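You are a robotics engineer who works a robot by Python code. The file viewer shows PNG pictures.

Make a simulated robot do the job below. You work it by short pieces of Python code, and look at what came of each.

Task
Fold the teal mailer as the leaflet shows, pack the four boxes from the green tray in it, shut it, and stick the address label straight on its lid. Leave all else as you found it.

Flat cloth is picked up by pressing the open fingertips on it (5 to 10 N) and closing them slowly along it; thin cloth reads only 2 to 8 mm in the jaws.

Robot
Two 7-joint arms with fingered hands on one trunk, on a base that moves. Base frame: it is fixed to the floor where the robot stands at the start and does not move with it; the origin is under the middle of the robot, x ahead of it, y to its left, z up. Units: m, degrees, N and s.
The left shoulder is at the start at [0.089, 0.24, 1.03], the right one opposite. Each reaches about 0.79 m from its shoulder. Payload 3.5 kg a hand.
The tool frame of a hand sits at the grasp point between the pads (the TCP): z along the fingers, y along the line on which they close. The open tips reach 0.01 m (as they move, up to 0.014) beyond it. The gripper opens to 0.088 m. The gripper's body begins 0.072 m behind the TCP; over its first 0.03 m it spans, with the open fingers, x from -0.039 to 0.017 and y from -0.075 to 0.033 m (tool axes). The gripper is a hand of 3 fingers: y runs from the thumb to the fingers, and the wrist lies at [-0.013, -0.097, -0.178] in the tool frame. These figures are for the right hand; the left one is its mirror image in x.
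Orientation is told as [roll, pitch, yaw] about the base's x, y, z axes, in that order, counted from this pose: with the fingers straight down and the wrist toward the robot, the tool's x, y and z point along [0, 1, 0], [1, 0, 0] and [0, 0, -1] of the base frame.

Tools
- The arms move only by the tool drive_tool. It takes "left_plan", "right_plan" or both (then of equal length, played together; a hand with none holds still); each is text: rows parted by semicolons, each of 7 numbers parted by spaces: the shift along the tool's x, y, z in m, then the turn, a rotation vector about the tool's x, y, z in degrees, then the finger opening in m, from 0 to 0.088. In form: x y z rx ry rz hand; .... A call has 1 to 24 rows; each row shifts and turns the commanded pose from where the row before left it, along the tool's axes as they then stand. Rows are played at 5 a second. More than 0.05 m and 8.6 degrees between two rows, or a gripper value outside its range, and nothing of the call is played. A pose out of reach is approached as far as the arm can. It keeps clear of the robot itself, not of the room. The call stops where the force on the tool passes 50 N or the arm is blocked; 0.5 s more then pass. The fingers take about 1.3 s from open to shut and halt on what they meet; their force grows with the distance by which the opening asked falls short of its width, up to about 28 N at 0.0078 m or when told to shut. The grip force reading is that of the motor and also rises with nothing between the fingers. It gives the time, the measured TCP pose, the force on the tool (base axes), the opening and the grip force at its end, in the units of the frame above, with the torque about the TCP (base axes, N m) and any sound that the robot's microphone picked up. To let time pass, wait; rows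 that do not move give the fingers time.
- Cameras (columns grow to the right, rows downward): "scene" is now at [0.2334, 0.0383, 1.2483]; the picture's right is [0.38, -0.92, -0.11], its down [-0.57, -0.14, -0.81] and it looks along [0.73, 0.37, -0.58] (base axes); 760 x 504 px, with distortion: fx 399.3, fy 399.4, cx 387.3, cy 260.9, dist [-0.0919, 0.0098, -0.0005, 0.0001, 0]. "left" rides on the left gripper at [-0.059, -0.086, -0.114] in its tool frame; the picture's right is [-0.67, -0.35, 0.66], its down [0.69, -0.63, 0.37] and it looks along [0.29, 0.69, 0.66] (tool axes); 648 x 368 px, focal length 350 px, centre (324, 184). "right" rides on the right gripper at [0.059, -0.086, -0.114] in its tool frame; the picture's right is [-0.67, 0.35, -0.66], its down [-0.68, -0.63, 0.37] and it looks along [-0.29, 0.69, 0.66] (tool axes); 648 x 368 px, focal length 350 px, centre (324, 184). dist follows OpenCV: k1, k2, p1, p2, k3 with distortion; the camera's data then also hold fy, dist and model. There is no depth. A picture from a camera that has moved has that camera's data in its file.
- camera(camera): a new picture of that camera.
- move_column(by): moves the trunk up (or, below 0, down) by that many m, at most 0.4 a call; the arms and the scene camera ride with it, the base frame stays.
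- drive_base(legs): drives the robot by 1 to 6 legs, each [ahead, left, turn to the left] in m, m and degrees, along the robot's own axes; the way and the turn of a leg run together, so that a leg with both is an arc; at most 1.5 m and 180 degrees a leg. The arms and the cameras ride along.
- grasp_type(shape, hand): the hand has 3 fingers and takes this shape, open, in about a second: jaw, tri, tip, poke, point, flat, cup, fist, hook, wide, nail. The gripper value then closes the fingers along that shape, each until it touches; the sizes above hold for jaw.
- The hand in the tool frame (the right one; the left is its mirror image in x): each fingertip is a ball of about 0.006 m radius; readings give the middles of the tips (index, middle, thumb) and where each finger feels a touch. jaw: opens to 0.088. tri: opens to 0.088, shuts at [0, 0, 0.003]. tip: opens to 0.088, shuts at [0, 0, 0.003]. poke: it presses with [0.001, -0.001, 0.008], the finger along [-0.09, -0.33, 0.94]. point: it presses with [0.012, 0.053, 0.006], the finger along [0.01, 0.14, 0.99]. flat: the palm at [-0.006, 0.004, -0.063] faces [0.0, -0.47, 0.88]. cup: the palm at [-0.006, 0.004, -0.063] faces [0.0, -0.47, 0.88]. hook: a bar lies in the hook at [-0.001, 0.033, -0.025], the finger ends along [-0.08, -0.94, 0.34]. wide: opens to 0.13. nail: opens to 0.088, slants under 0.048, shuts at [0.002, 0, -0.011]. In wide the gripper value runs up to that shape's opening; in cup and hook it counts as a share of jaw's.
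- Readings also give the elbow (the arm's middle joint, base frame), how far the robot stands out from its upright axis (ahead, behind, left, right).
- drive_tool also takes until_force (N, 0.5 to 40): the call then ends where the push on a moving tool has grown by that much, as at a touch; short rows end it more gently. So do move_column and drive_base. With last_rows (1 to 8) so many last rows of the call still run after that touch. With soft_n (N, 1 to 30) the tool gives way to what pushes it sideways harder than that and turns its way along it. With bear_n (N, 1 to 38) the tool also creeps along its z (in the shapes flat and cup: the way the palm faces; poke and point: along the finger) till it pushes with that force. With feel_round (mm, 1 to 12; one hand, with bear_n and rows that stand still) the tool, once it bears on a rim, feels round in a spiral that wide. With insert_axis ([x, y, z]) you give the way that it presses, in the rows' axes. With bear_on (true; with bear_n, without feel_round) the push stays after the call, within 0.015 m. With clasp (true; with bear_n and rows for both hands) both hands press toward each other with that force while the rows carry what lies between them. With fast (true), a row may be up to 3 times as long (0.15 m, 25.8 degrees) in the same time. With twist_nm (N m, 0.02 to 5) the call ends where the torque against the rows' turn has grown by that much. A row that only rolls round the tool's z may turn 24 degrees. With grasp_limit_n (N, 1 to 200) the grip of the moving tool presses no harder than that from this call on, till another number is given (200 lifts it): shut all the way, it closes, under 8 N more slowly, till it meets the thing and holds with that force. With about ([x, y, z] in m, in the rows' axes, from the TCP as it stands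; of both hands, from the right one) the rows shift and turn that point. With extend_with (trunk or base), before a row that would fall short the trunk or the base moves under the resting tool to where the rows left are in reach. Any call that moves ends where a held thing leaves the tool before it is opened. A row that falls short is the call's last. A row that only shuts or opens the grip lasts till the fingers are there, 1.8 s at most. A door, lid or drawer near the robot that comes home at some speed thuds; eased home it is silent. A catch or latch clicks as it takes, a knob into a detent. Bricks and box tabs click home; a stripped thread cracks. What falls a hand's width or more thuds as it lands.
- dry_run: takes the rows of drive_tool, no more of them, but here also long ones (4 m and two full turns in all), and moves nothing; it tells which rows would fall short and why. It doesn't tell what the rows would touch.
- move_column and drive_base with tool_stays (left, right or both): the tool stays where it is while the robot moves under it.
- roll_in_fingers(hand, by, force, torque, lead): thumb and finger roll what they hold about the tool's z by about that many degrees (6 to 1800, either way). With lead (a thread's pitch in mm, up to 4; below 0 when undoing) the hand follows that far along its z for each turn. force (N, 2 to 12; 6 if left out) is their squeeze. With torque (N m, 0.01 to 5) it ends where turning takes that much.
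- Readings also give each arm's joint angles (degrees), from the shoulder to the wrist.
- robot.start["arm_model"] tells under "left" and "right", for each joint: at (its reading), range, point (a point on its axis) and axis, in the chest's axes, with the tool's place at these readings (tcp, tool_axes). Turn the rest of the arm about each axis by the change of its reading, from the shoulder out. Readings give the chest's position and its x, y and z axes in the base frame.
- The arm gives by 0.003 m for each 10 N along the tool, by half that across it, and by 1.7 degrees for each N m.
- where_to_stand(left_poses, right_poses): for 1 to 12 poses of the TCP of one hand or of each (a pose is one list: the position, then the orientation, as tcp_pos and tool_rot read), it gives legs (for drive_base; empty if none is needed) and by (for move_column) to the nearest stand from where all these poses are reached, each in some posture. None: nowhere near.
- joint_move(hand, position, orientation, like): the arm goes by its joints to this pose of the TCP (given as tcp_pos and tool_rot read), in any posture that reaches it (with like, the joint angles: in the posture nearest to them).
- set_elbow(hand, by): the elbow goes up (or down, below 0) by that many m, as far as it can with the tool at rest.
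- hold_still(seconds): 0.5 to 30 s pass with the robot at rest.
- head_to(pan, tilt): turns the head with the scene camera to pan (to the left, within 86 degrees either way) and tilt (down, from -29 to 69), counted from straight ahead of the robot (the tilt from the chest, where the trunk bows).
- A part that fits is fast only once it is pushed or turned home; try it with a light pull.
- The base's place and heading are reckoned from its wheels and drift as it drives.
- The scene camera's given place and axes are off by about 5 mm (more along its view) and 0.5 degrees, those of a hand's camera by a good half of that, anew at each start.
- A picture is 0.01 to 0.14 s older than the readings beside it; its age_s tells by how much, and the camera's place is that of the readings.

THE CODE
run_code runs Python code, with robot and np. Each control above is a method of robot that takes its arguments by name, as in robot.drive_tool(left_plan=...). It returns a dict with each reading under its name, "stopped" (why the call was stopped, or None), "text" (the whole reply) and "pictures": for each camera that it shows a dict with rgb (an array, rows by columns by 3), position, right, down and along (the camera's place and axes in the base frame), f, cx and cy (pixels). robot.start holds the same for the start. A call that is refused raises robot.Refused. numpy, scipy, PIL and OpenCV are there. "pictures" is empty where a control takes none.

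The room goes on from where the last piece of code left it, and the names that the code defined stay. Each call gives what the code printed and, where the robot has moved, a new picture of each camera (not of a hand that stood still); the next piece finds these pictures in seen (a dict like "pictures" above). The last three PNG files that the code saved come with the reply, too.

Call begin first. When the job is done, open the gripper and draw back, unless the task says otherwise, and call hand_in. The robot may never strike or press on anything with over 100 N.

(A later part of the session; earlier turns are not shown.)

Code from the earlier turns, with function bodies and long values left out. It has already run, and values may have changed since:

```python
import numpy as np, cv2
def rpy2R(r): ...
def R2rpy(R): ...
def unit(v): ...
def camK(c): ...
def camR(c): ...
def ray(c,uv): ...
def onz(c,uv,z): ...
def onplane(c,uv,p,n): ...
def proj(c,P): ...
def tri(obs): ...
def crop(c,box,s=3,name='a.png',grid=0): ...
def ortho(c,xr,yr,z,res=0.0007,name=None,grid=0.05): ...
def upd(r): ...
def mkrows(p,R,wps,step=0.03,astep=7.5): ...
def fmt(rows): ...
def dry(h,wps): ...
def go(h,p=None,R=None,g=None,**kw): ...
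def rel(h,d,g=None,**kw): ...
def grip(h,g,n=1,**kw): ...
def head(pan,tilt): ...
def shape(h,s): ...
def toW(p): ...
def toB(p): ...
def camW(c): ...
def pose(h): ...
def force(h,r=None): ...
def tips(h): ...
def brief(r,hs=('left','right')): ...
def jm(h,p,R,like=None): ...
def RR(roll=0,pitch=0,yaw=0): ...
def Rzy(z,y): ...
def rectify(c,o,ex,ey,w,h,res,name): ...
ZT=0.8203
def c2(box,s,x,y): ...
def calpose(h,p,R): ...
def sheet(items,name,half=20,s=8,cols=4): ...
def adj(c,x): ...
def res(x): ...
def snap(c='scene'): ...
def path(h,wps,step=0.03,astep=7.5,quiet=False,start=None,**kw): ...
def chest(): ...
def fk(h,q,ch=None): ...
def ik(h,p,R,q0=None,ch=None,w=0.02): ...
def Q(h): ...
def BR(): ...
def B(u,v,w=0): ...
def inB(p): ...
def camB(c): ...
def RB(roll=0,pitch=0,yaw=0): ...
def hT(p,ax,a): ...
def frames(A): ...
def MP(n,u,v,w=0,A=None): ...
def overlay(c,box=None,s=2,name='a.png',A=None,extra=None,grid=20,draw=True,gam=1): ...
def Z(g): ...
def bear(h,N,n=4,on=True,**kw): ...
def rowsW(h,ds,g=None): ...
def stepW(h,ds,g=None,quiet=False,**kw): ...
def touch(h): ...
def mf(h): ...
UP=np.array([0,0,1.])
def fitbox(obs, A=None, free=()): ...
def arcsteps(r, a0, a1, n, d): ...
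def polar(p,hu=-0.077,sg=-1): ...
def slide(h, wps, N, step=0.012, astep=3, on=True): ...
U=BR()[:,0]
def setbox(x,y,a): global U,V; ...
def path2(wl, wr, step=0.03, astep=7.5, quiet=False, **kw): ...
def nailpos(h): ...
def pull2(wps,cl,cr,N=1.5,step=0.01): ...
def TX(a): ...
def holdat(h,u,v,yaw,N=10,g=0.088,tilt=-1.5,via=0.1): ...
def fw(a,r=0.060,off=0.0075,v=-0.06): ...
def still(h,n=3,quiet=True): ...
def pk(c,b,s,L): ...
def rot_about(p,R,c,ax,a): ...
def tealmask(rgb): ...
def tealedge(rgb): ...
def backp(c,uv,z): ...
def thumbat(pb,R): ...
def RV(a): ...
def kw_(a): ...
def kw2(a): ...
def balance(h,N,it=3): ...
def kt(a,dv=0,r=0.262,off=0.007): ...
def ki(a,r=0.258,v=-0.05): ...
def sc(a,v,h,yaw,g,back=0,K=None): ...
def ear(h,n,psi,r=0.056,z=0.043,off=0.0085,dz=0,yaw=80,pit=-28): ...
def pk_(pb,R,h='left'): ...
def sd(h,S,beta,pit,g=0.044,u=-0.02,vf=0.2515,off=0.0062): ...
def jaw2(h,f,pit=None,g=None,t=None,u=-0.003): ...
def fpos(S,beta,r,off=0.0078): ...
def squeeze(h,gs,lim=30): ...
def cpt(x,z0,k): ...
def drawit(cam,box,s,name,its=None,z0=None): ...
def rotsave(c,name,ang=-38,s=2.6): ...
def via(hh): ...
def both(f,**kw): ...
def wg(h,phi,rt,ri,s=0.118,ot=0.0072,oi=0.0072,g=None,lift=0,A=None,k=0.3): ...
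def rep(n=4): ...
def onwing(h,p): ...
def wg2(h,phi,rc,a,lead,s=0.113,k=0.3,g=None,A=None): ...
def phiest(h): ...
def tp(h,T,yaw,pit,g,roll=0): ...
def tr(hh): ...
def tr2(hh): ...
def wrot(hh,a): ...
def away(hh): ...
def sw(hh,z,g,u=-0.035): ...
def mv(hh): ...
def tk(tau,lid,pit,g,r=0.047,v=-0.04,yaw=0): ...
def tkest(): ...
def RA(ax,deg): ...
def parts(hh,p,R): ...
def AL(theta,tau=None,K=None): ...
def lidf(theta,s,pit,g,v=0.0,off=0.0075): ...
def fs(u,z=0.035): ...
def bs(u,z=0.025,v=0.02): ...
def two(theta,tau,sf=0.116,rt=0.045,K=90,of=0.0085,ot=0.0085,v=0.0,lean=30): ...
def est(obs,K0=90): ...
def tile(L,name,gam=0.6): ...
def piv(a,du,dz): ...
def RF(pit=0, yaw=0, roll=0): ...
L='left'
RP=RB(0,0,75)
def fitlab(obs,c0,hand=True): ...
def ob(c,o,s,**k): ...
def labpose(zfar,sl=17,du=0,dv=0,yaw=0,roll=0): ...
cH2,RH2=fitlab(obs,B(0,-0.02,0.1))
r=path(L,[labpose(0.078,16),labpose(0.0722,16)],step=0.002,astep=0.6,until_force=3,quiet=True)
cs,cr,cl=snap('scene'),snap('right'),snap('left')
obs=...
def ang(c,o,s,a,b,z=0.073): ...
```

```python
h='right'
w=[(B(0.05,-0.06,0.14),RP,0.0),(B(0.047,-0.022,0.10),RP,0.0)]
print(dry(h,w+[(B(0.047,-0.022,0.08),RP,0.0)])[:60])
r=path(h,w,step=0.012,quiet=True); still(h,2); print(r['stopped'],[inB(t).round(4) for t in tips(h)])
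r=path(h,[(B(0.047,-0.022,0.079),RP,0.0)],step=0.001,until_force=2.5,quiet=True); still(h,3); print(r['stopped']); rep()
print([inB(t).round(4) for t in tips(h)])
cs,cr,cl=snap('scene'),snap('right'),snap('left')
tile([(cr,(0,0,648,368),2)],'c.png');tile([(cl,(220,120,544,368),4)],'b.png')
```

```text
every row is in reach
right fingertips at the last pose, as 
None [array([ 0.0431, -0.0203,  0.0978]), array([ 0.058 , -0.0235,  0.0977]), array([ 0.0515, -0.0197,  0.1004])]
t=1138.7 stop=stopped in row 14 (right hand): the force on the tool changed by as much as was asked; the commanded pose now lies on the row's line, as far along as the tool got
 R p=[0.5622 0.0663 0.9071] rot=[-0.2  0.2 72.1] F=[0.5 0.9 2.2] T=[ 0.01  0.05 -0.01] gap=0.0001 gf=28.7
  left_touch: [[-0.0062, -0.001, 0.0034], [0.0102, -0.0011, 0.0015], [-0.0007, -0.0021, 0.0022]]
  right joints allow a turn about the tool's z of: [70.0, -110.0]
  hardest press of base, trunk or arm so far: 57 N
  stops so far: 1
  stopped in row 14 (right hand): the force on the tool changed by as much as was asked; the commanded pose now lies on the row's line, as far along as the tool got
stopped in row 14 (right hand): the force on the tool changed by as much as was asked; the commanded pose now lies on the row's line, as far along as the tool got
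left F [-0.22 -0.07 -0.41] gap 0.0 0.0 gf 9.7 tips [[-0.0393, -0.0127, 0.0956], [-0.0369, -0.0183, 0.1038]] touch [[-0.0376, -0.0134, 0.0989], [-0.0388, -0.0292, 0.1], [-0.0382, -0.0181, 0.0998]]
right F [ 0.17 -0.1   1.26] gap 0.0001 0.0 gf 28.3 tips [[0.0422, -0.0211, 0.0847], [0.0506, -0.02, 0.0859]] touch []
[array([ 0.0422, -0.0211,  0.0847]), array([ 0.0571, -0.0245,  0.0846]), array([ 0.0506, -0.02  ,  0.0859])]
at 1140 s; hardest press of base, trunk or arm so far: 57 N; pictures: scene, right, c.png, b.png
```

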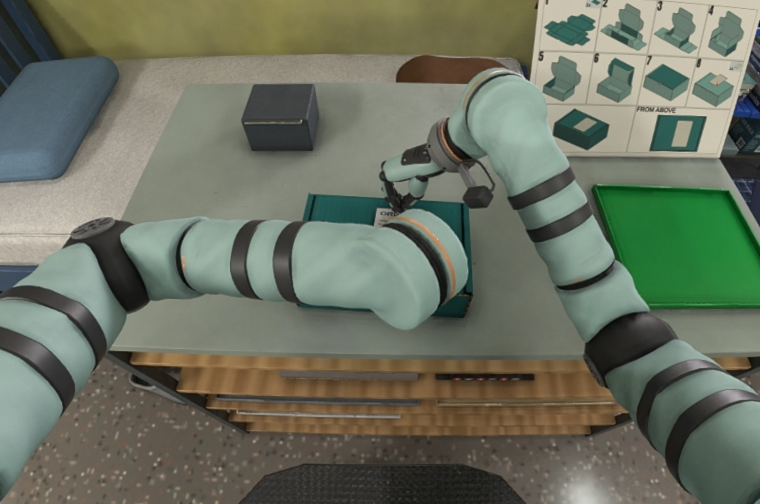

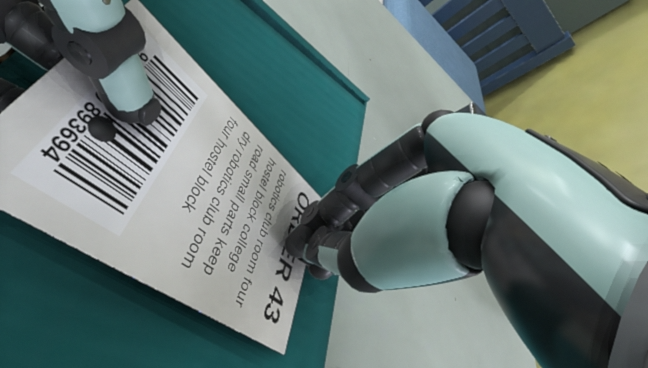

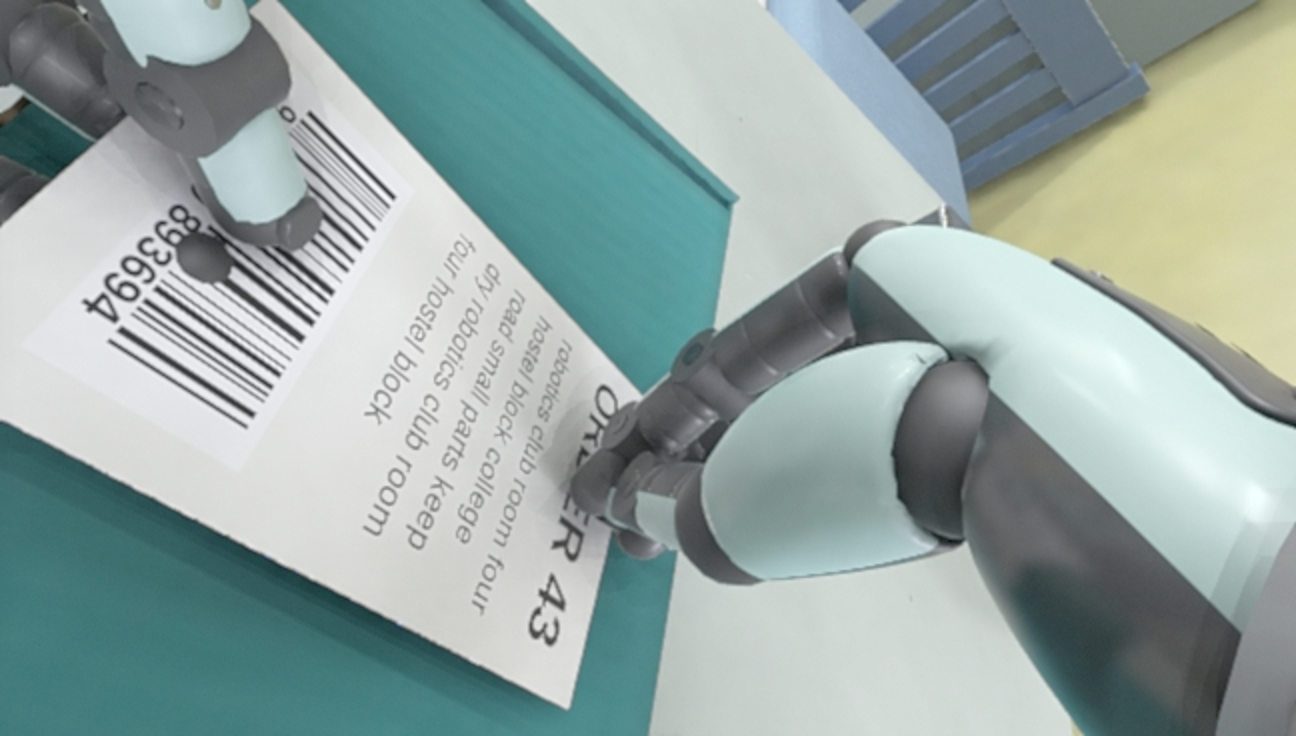

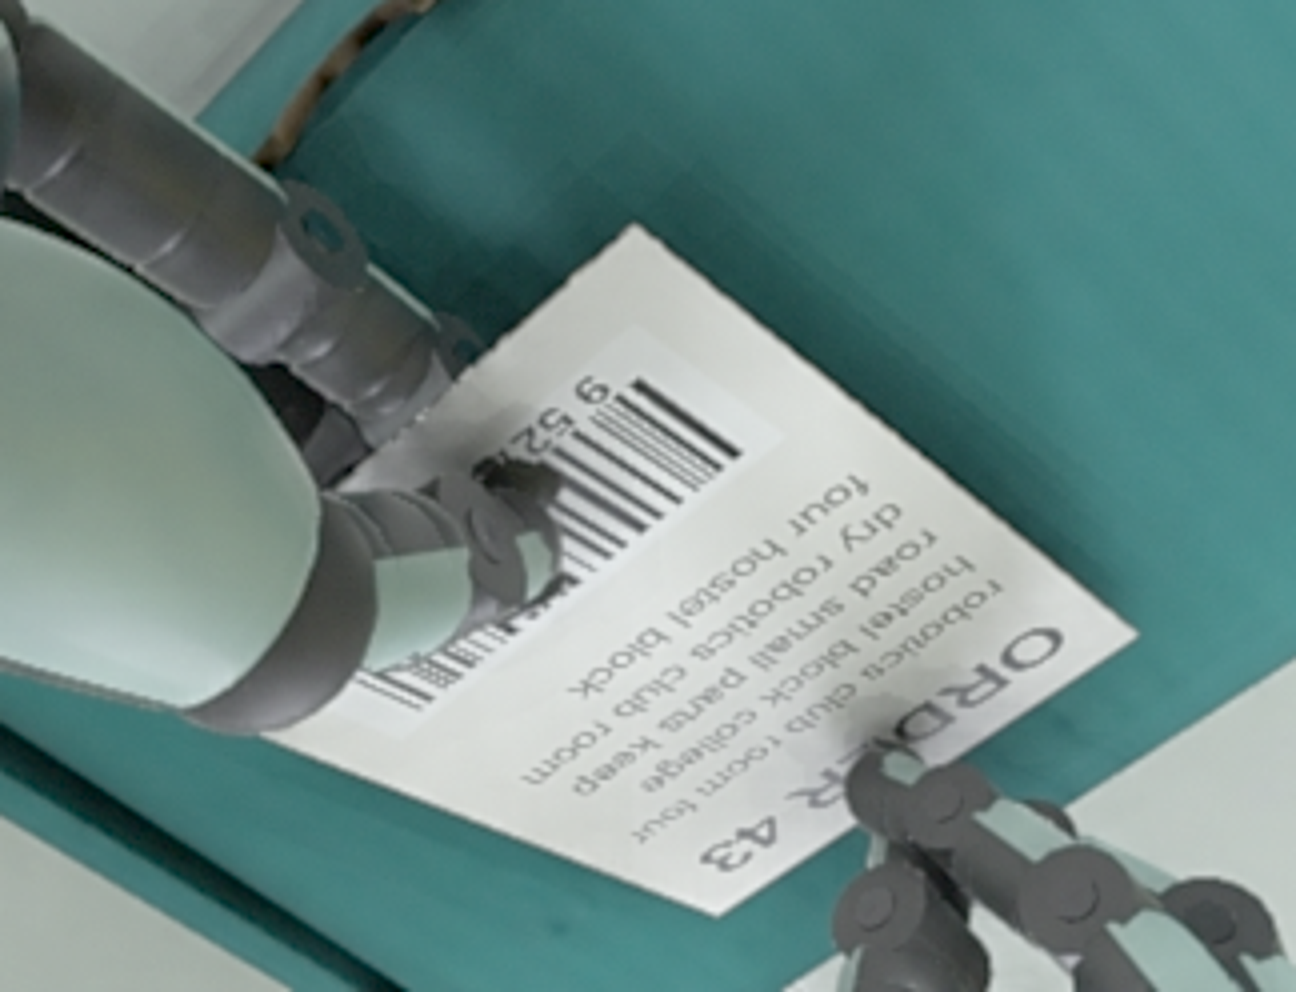

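```python
obs=ob(cr,(0,0),2,fr=(569,711))+ob(cl,(220,120),4,nl=(635,222),fl=(1139,635),fr=(720,917))
_=fitlab(obs,B(0,-0.02,0.09))
print('L label',ang(cl,(220,120),4,(1139,635),(720,917)),'back',ang(cl,(220,120),4,(1296,660),(783,990)))
print('R label',ang(cr,(0,0),2,(610,535),(569,711)),'back',ang(cr,(0,0),2,(731,215),(650,730)))
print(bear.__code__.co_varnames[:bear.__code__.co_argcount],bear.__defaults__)
```

```text
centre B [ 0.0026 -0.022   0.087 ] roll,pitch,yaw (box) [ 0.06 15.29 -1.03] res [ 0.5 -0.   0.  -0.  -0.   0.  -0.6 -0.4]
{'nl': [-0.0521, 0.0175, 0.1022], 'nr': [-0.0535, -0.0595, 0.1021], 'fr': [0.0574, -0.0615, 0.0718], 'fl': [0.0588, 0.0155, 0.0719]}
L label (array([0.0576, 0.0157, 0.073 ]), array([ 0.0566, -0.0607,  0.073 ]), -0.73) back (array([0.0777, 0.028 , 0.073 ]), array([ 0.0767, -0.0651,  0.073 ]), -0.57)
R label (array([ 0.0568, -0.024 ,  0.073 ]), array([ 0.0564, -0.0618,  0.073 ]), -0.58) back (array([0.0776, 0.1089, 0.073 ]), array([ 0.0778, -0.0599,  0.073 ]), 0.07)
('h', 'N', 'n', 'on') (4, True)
at 1140 s; hardest press of base, trunk or arm so far: 57 N; pictures: none, as the robot has not moved
```

```python
r=bear(h,3); print(mf(h),[inB(t).round(4) for t in tips(h)])
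r=grip(L,0.007,quiet=True) if 'quiet' in grip.__code__.co_varnames else grip(L,0.007)
still(L,2); rep()
cr,cl=snap('right'),snap('left')
tile([(cr,(0,0,648,368),2)],'c.png');tile([(cl,(220,120,544,368),4)],'b.png')
```

```text
t=1141.3 stop=None
 R p=[0.5622 0.0662 0.907 ] rot=[-0.2  0.3 72.1] F=[0.6 0.1 2.8] T=[0.04 0.02 0.  ] gap=0.0001 gf=27.9
  left_mean force: [0.4, -0.23, -0.77]
  left_touch: [[-0.0059, -0.001, 0.0032], [0.0096, -0.0008, 0.0022], [-0.0009, -0.0022, 0.0019]]
  right_mean force: [0.11, 0.19, 2.57]
  right_still pressing with: 3
  right joints allow a turn about the tool's z of: [70.0, -110.0]
  hardest press of base, trunk or arm so far: 57 N
  stops so far: 1
[0.16 0.15 2.57] [array([ 0.0422, -0.0211,  0.0846]), array([ 0.0571, -0.0245,  0.0845]), array([ 0.0506, -0.02  ,  0.0858])]
t=1142.9 stop=None
 L p=[0.4736 0.0755 0.9197] rot=[   3.9   64.7 -179.4] F=[-0.1 -0.3 -0.6] T=[ 0.02 -0.01  0.01] gap=0.0053 gf=0.2
  left_mean force: [-0.15, -0.1, -0.13]
  left_touch: [[-0.0066, 0.0022, 0.002], [0.0098, 0.0025, 0.0021], None]
  right_mean force: [0.12, 0.14, 2.07]
  right_still pressing with: 3
  left joints allow a turn about the tool's z of: [110.0, -140.0]
  hardest press of base, trunk or arm so far: 57 N
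  stops so far: 1
left F [-0.21  0.37 -0.06] gap 0.0051 0.007 gf 0.2 tips [[-0.0418, -0.0128, 0.0915], [-0.0358, -0.0185, 0.1057]] touch []
right F [0.18 0.06 1.99] gap 0.0001 0.0 gf 27.6 tips [[0.0418, -0.0227, 0.0836], [0.0501, -0.0212, 0.083]] touch []
at 1144 s; hardest press of base, trunk or arm so far: 57 N; pictures: scene, left, c.png, b.png
```

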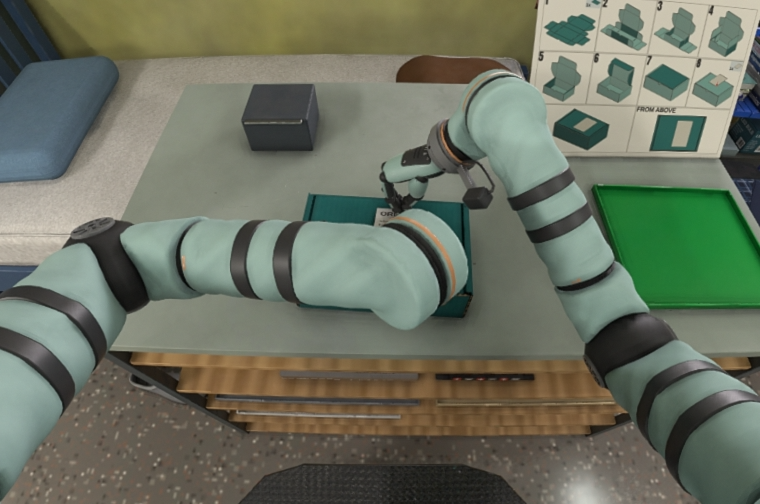

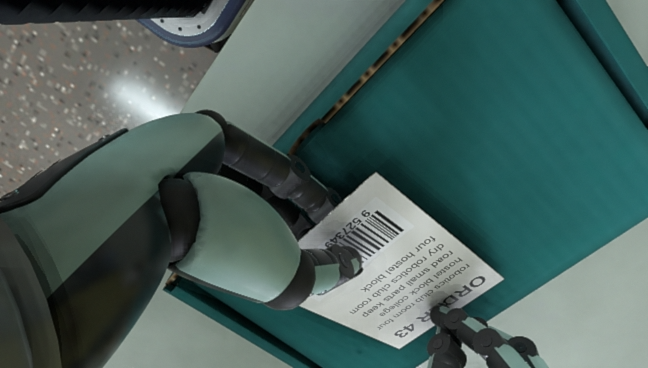

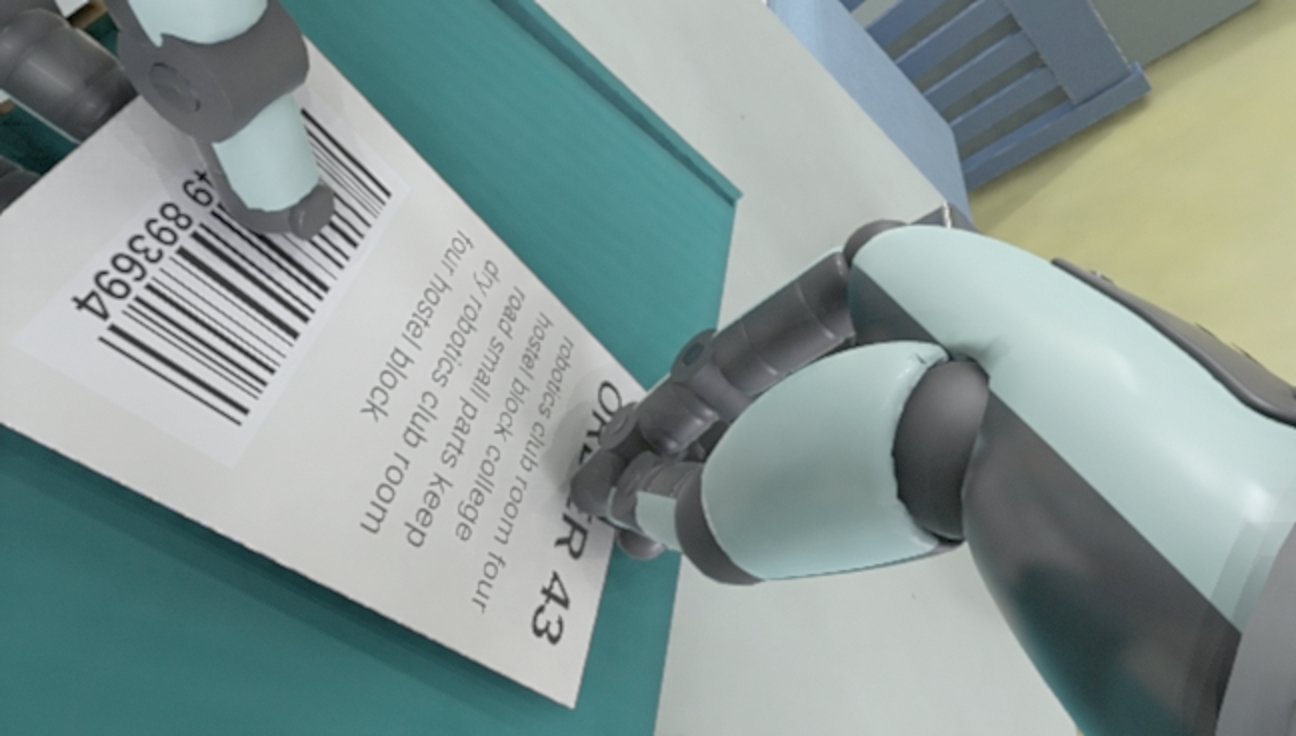

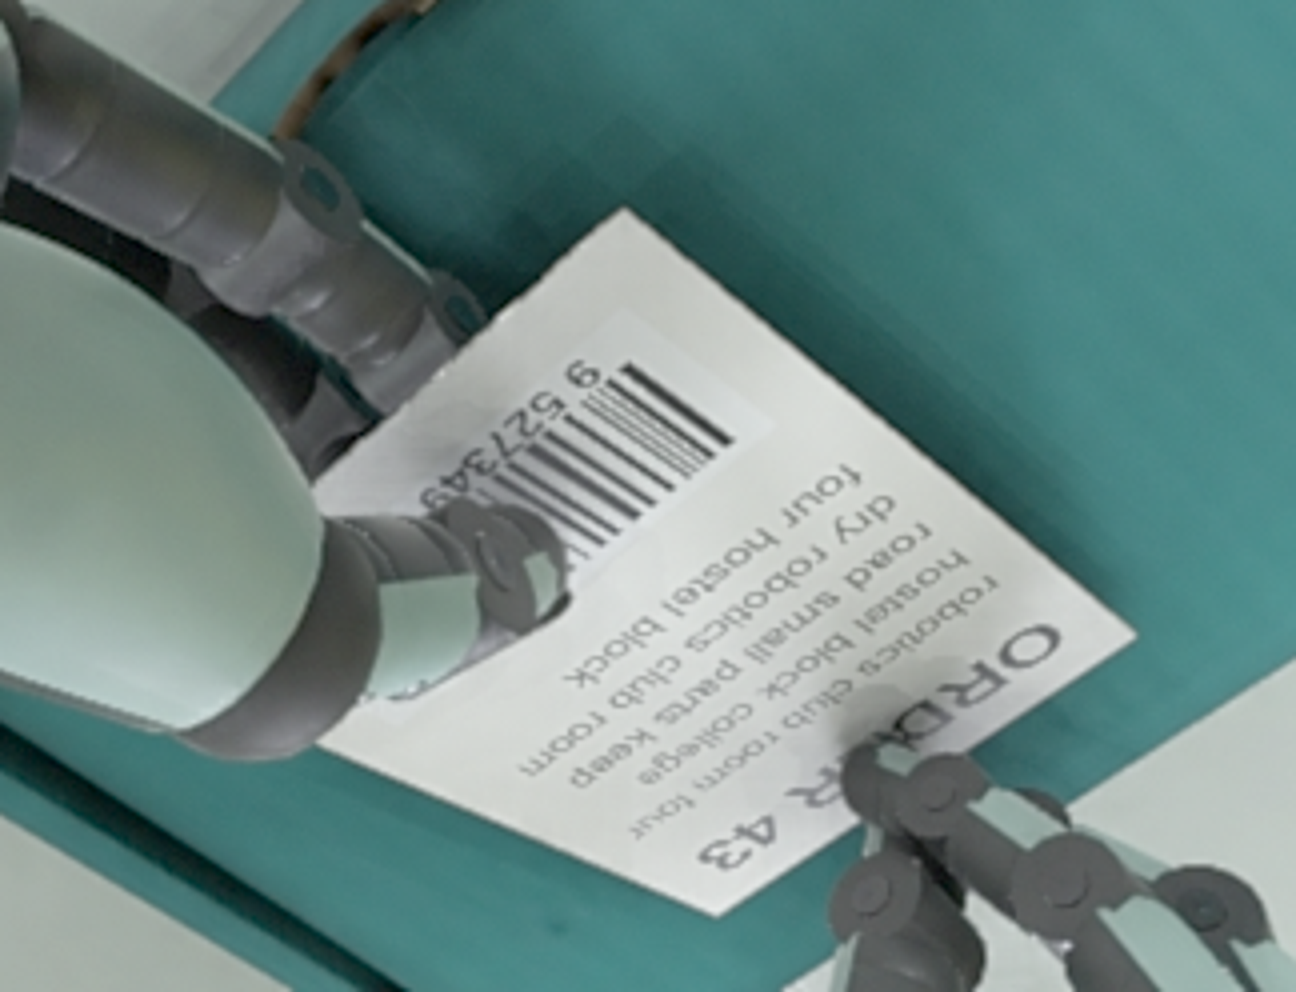

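```python
p,R=pose(L)
print(dry(L,[(p-0.04*U,R,0.007)])[:60])
r=stepW(L,[-0.0015*U-0.0002*UP]*6,quiet=True); still(L,2); print(r['stopped']); rep()
cr,cl=snap('right'),snap('left')
tile([(cr,(0,0,648,368),2)],'c.png');tile([(cl,(220,120,544,368),4)],'b.png')
```

```text
every row is in reach
left fingertips at the last pose, as n
None
left F [-0.19  0.08  0.08] gap 0.0062 0.007 gf 0.0 tips [[-0.0502, -0.0145, 0.0886], [-0.0427, -0.0186, 0.1054]] touch []
right F [ 0.16 -0.1   0.05] gap 0.0001 0.0 gf 28.1 tips [[0.0421, -0.0225, 0.0835], [0.0503, -0.0211, 0.0829]] touch []
at 1147 s; hardest press of base, trunk or arm so far: 57 N; pictures: scene, left, c.png, b.png
```

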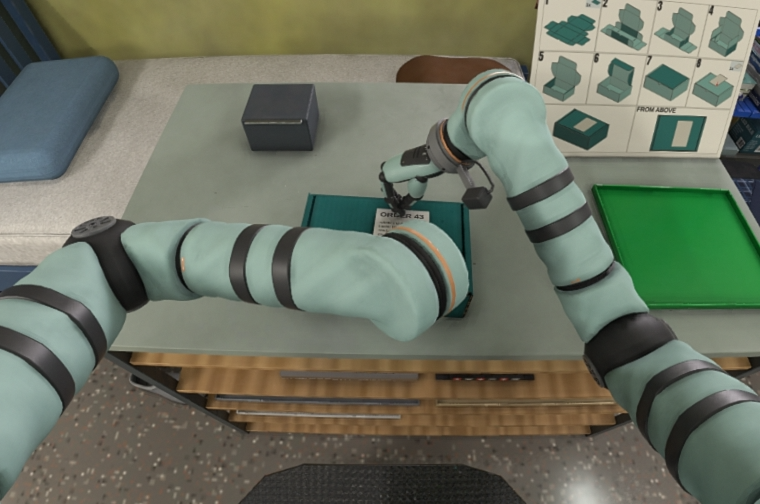

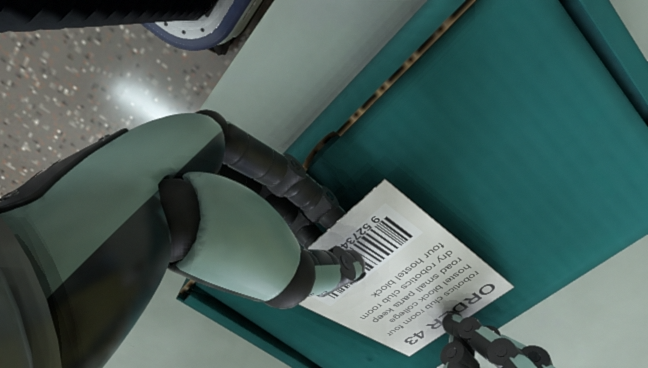

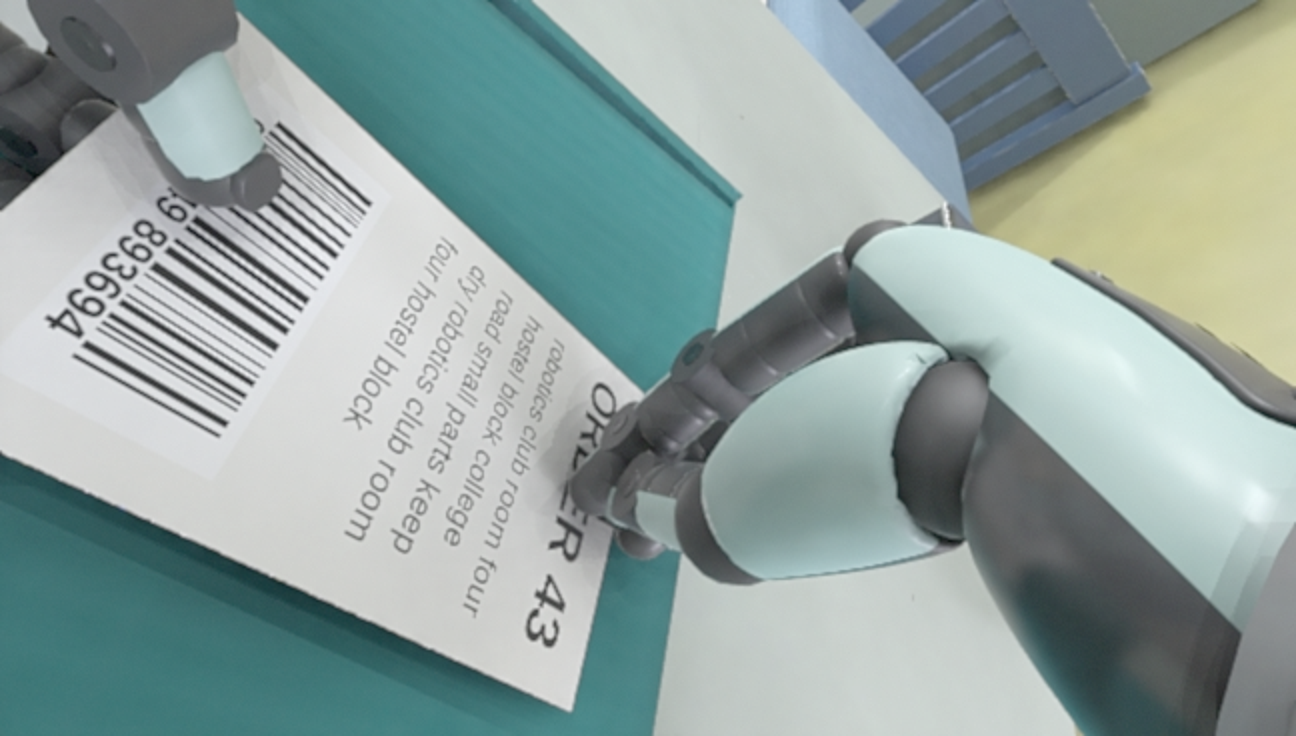

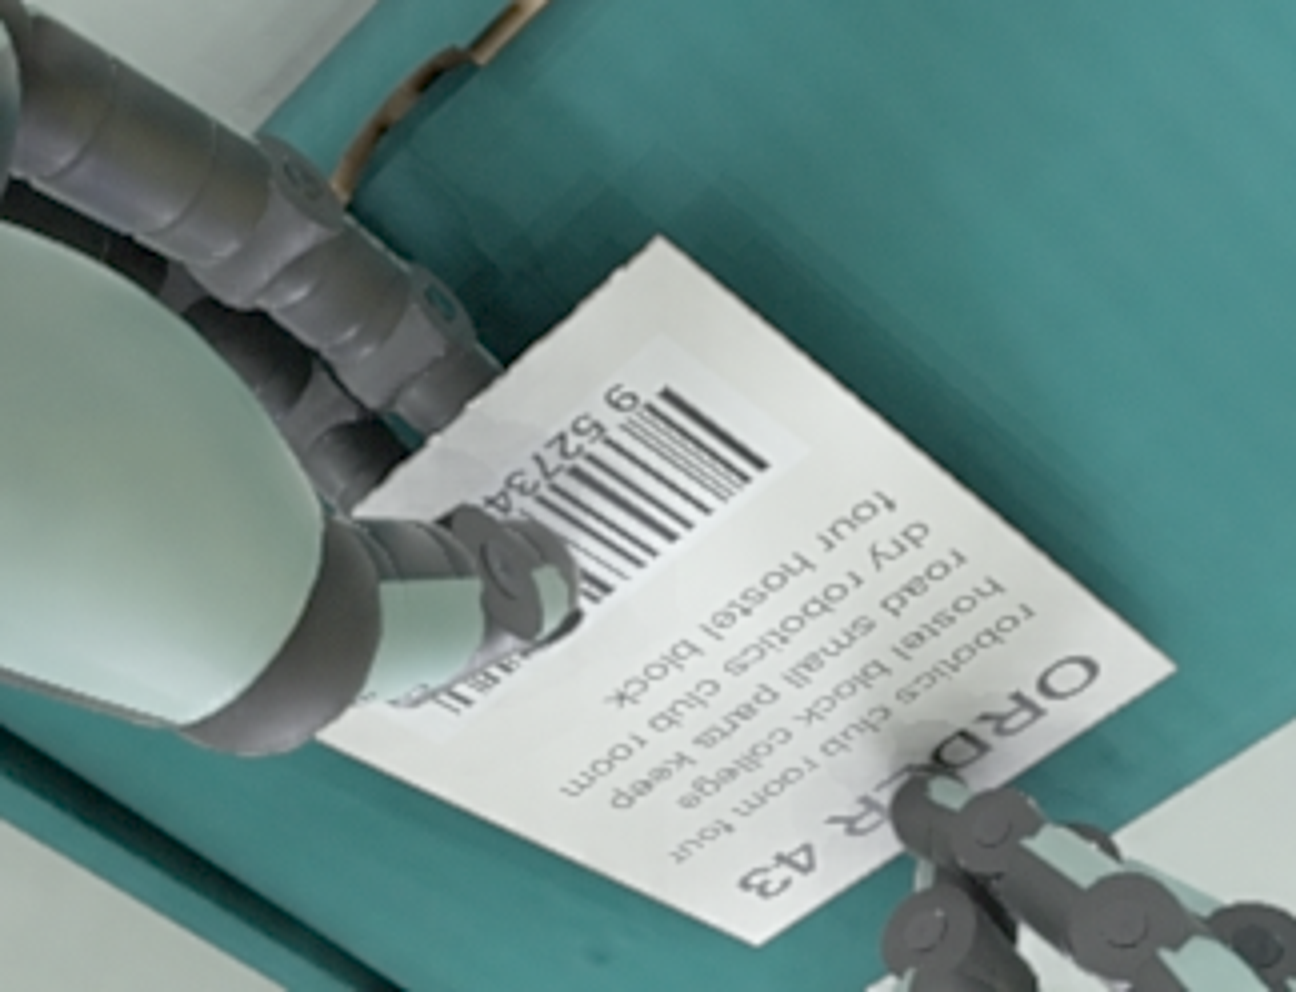

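```python
obs=ob(cr,(0,0),2,fr=(572,713))+ob(cl,(220,120),4,nl=(659,235),fl=(1177,667),fr=(760,947))
_=fitlab(obs,B(0,-0.02,0.09))
print('L label',ang(cl,(220,120),4,(1177,667),(760,947)),'back',ang(cl,(220,120),4,(1296,718),(866,990)))
def press(N=2.5,zmin=0.074):
    p,R=pose(h); b=inB(p)
    n=int(max(1,min(12,(b[2]-zmin)/0.0005)))
    r=stepW(h,[-0.0005*UP]*n,quiet=True,until_force=N); still(h,2)
    print('press',np.round(mf(h),2),[inB(t).round(4) for t in tips(h)][:2])
press()
r=stepW(L,[-0.001*U]*4,quiet=True); still(L,2); rep()
cr,cl=snap('right'),snap('left')
tile([(cr,(0,0,648,368),2)],'c.png');tile([(cl,(220,120,544,368),4)],'b.png')
```

```text
centre B [ 0.0018 -0.0221  0.0828] roll,pitch,yaw (box) [ 0.38 10.97 -0.46] res [ 1.6 -0.5  0.1 -0.  -0.8  0.6 -1.5 -1.4]
{'nl': [-0.0543, 0.0169, 0.094], 'nr': [-0.055, -0.0601, 0.0935], 'fr': [0.0579, -0.061, 0.0716], 'fl': [0.0586, 0.016, 0.0721]}
L label (array([0.0576, 0.0167, 0.073 ]), array([ 0.0579, -0.0603,  0.073 ]), 0.28) back (array([0.0782, 0.0229, 0.073 ]), array([ 0.0782, -0.0554,  0.073 ]), -0.03)
press [0.09 0.13 0.74] [array([ 0.0414, -0.0229,  0.0834]), array([ 0.0563, -0.0259,  0.0815])]
left F [ 0.09  0.15 -0.26] gap 0.0065 0.007 gf 0.0 tips [[-0.0542, -0.0156, 0.0897], [-0.0457, -0.0187, 0.1067]] touch []
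right F [ 0.38 -0.04  1.71] gap 0.0001 0.0 gf 28.0 tips [[0.0415, -0.022, 0.0839], [0.0487, -0.0208, 0.0848]] touch []
at 1152 s; hardest press of base, trunk or arm so far: 57 N; pictures: scene, left, c.png, b.png
```

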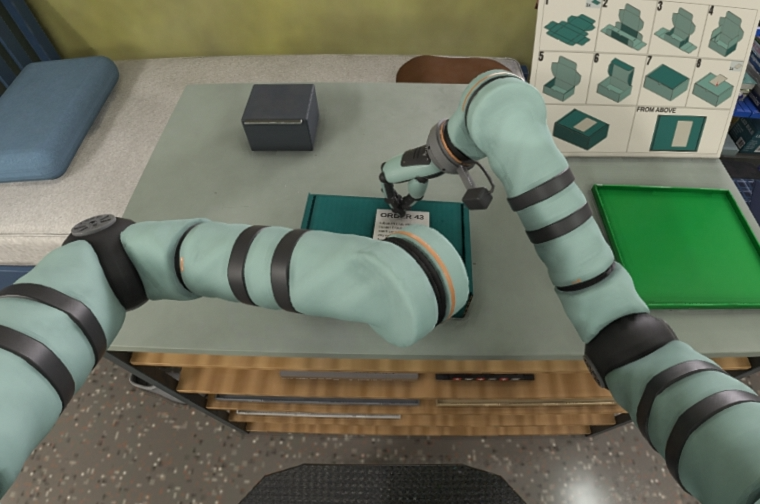

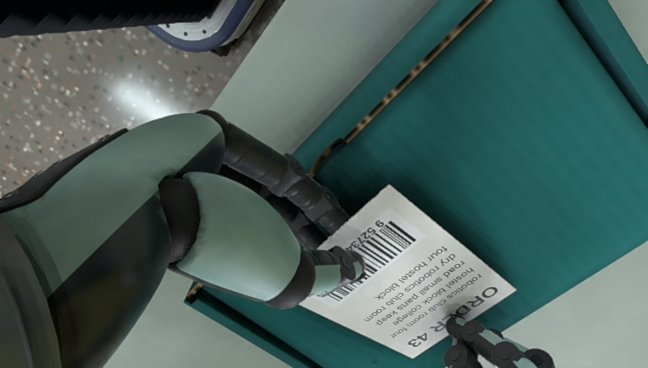

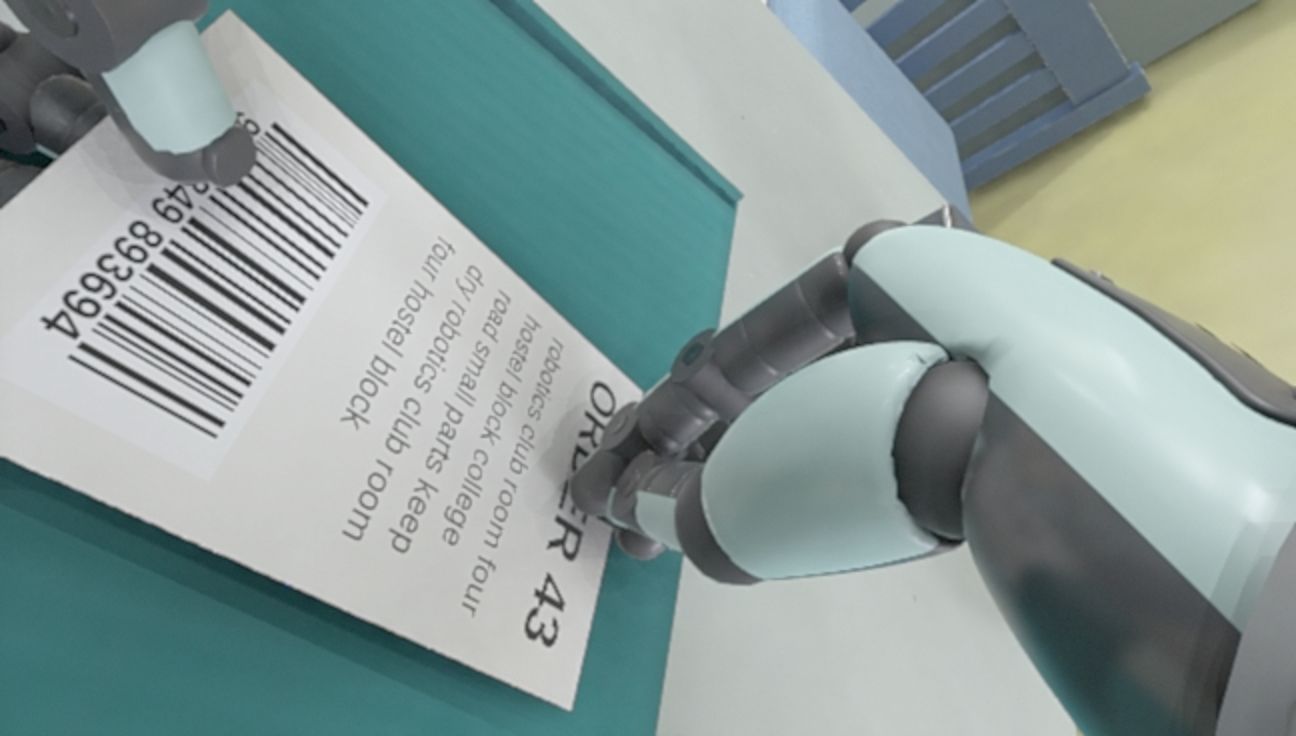

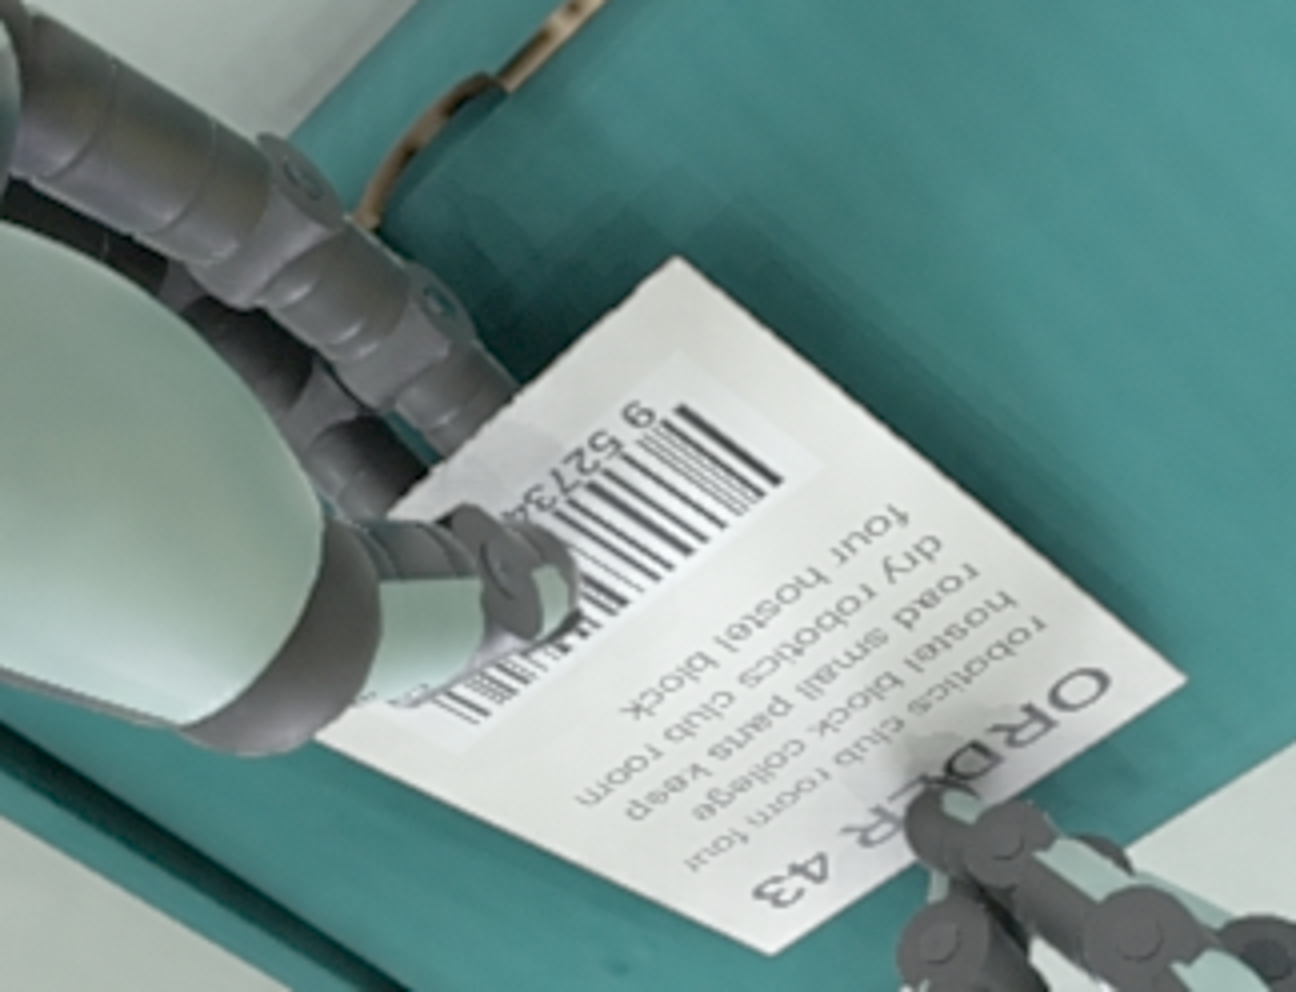

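```python
r=stepW(L,[-0.001*U-0.0001*UP]*14,quiet=True); still(L,2); print(r['stopped'],[l for l in r['text'].split('\n') if 'sound' in l.lower()]); rep()
cr,cl=snap('right'),snap('left')
tile([(cr,(0,0,648,368),2)],'c.png');tile([(cl,(220,100,564,368),4)],'b.png')
```

```text
None []
left F [-0.1   0.11 -0.28] gap 0.0065 0.007 gf 0.1 tips [[-0.0696, -0.0159, 0.0873], [-0.0611, -0.019, 0.1043]] touch []
right F [-0.03  0.11 -0.2 ] gap 0.0001 0.0 gf 28.2 tips [[0.0415, -0.022, 0.0834], [0.0486, -0.0208, 0.0843]] touch []
at 1156 s; hardest press of base, trunk or arm so far: 57 N; pictures: scene, left, c.png, b.png
```

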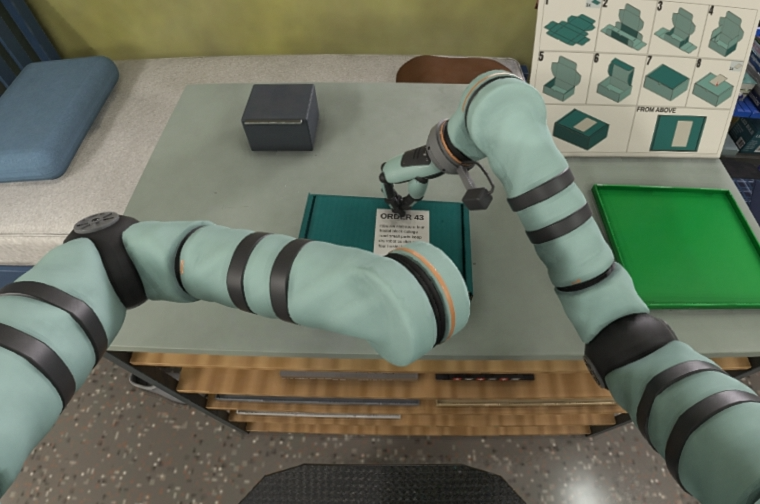

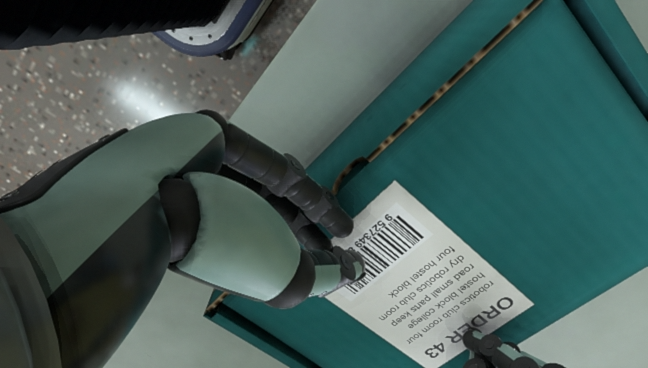

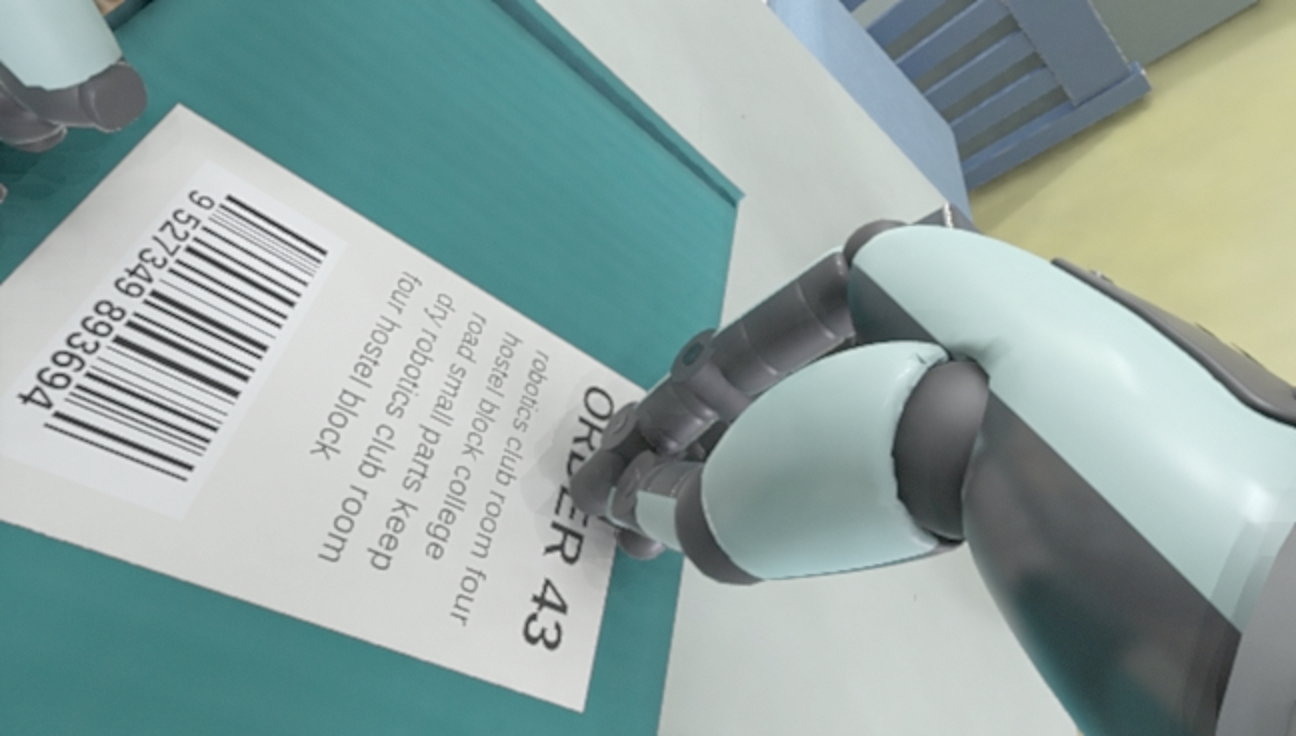

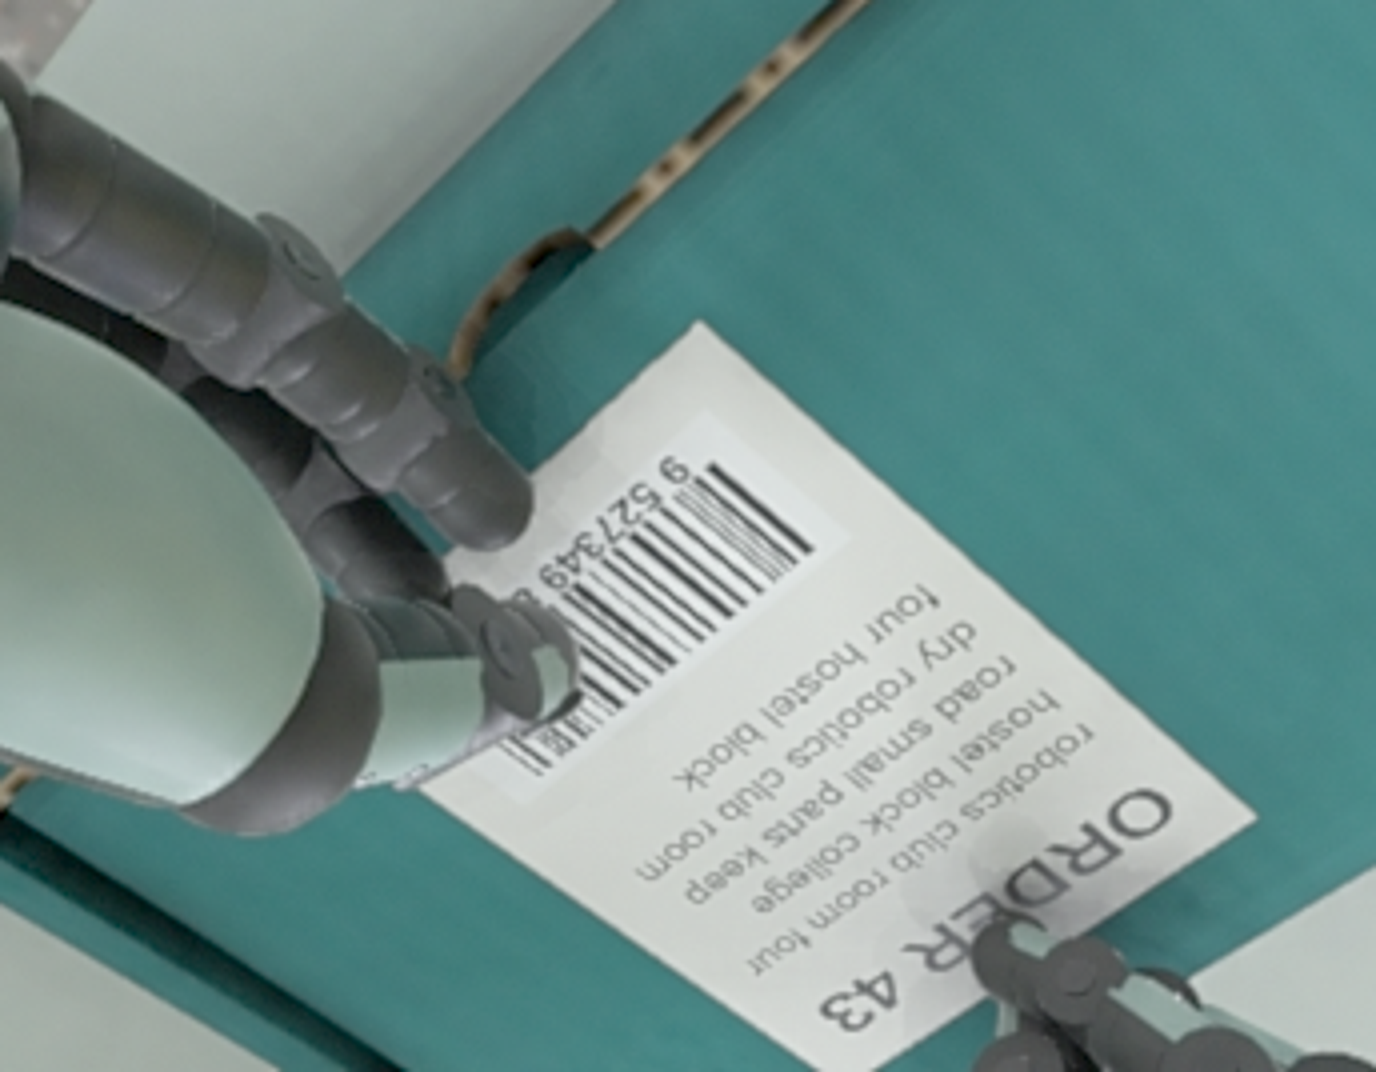

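```python
p,R=pose(L)
w=[(p+0.03*UP-0.005*U,R,0.007),(B(-0.03,0.24,0.16),RF(20,-10),0.04)]
print(dry(L,w)[:60])
r=path(L,w,step=0.02,quiet=True); print(r['stopped'],inB(pose(L)[0]))
r=path(h,[(B(0.047,-0.022,0.10),RP,0.0),(B(0.05,-0.12,0.15),RP,0.0)],step=0.02,quiet=True)
cs,cr=snap('scene'),snap('right')
tile([(cs,(270,170,500,330),6)],'a.png'); tile([(cr,(0,0,360,330),3)],'c.png')
```

```text
every row is in reach
left fingertips at the last pose, as n
None [-0.0293  0.2363  0.1644]
at 1162 s; hardest press of base, trunk or arm so far: 57 N; pictures: scene, right, left, a.png, c.png
```

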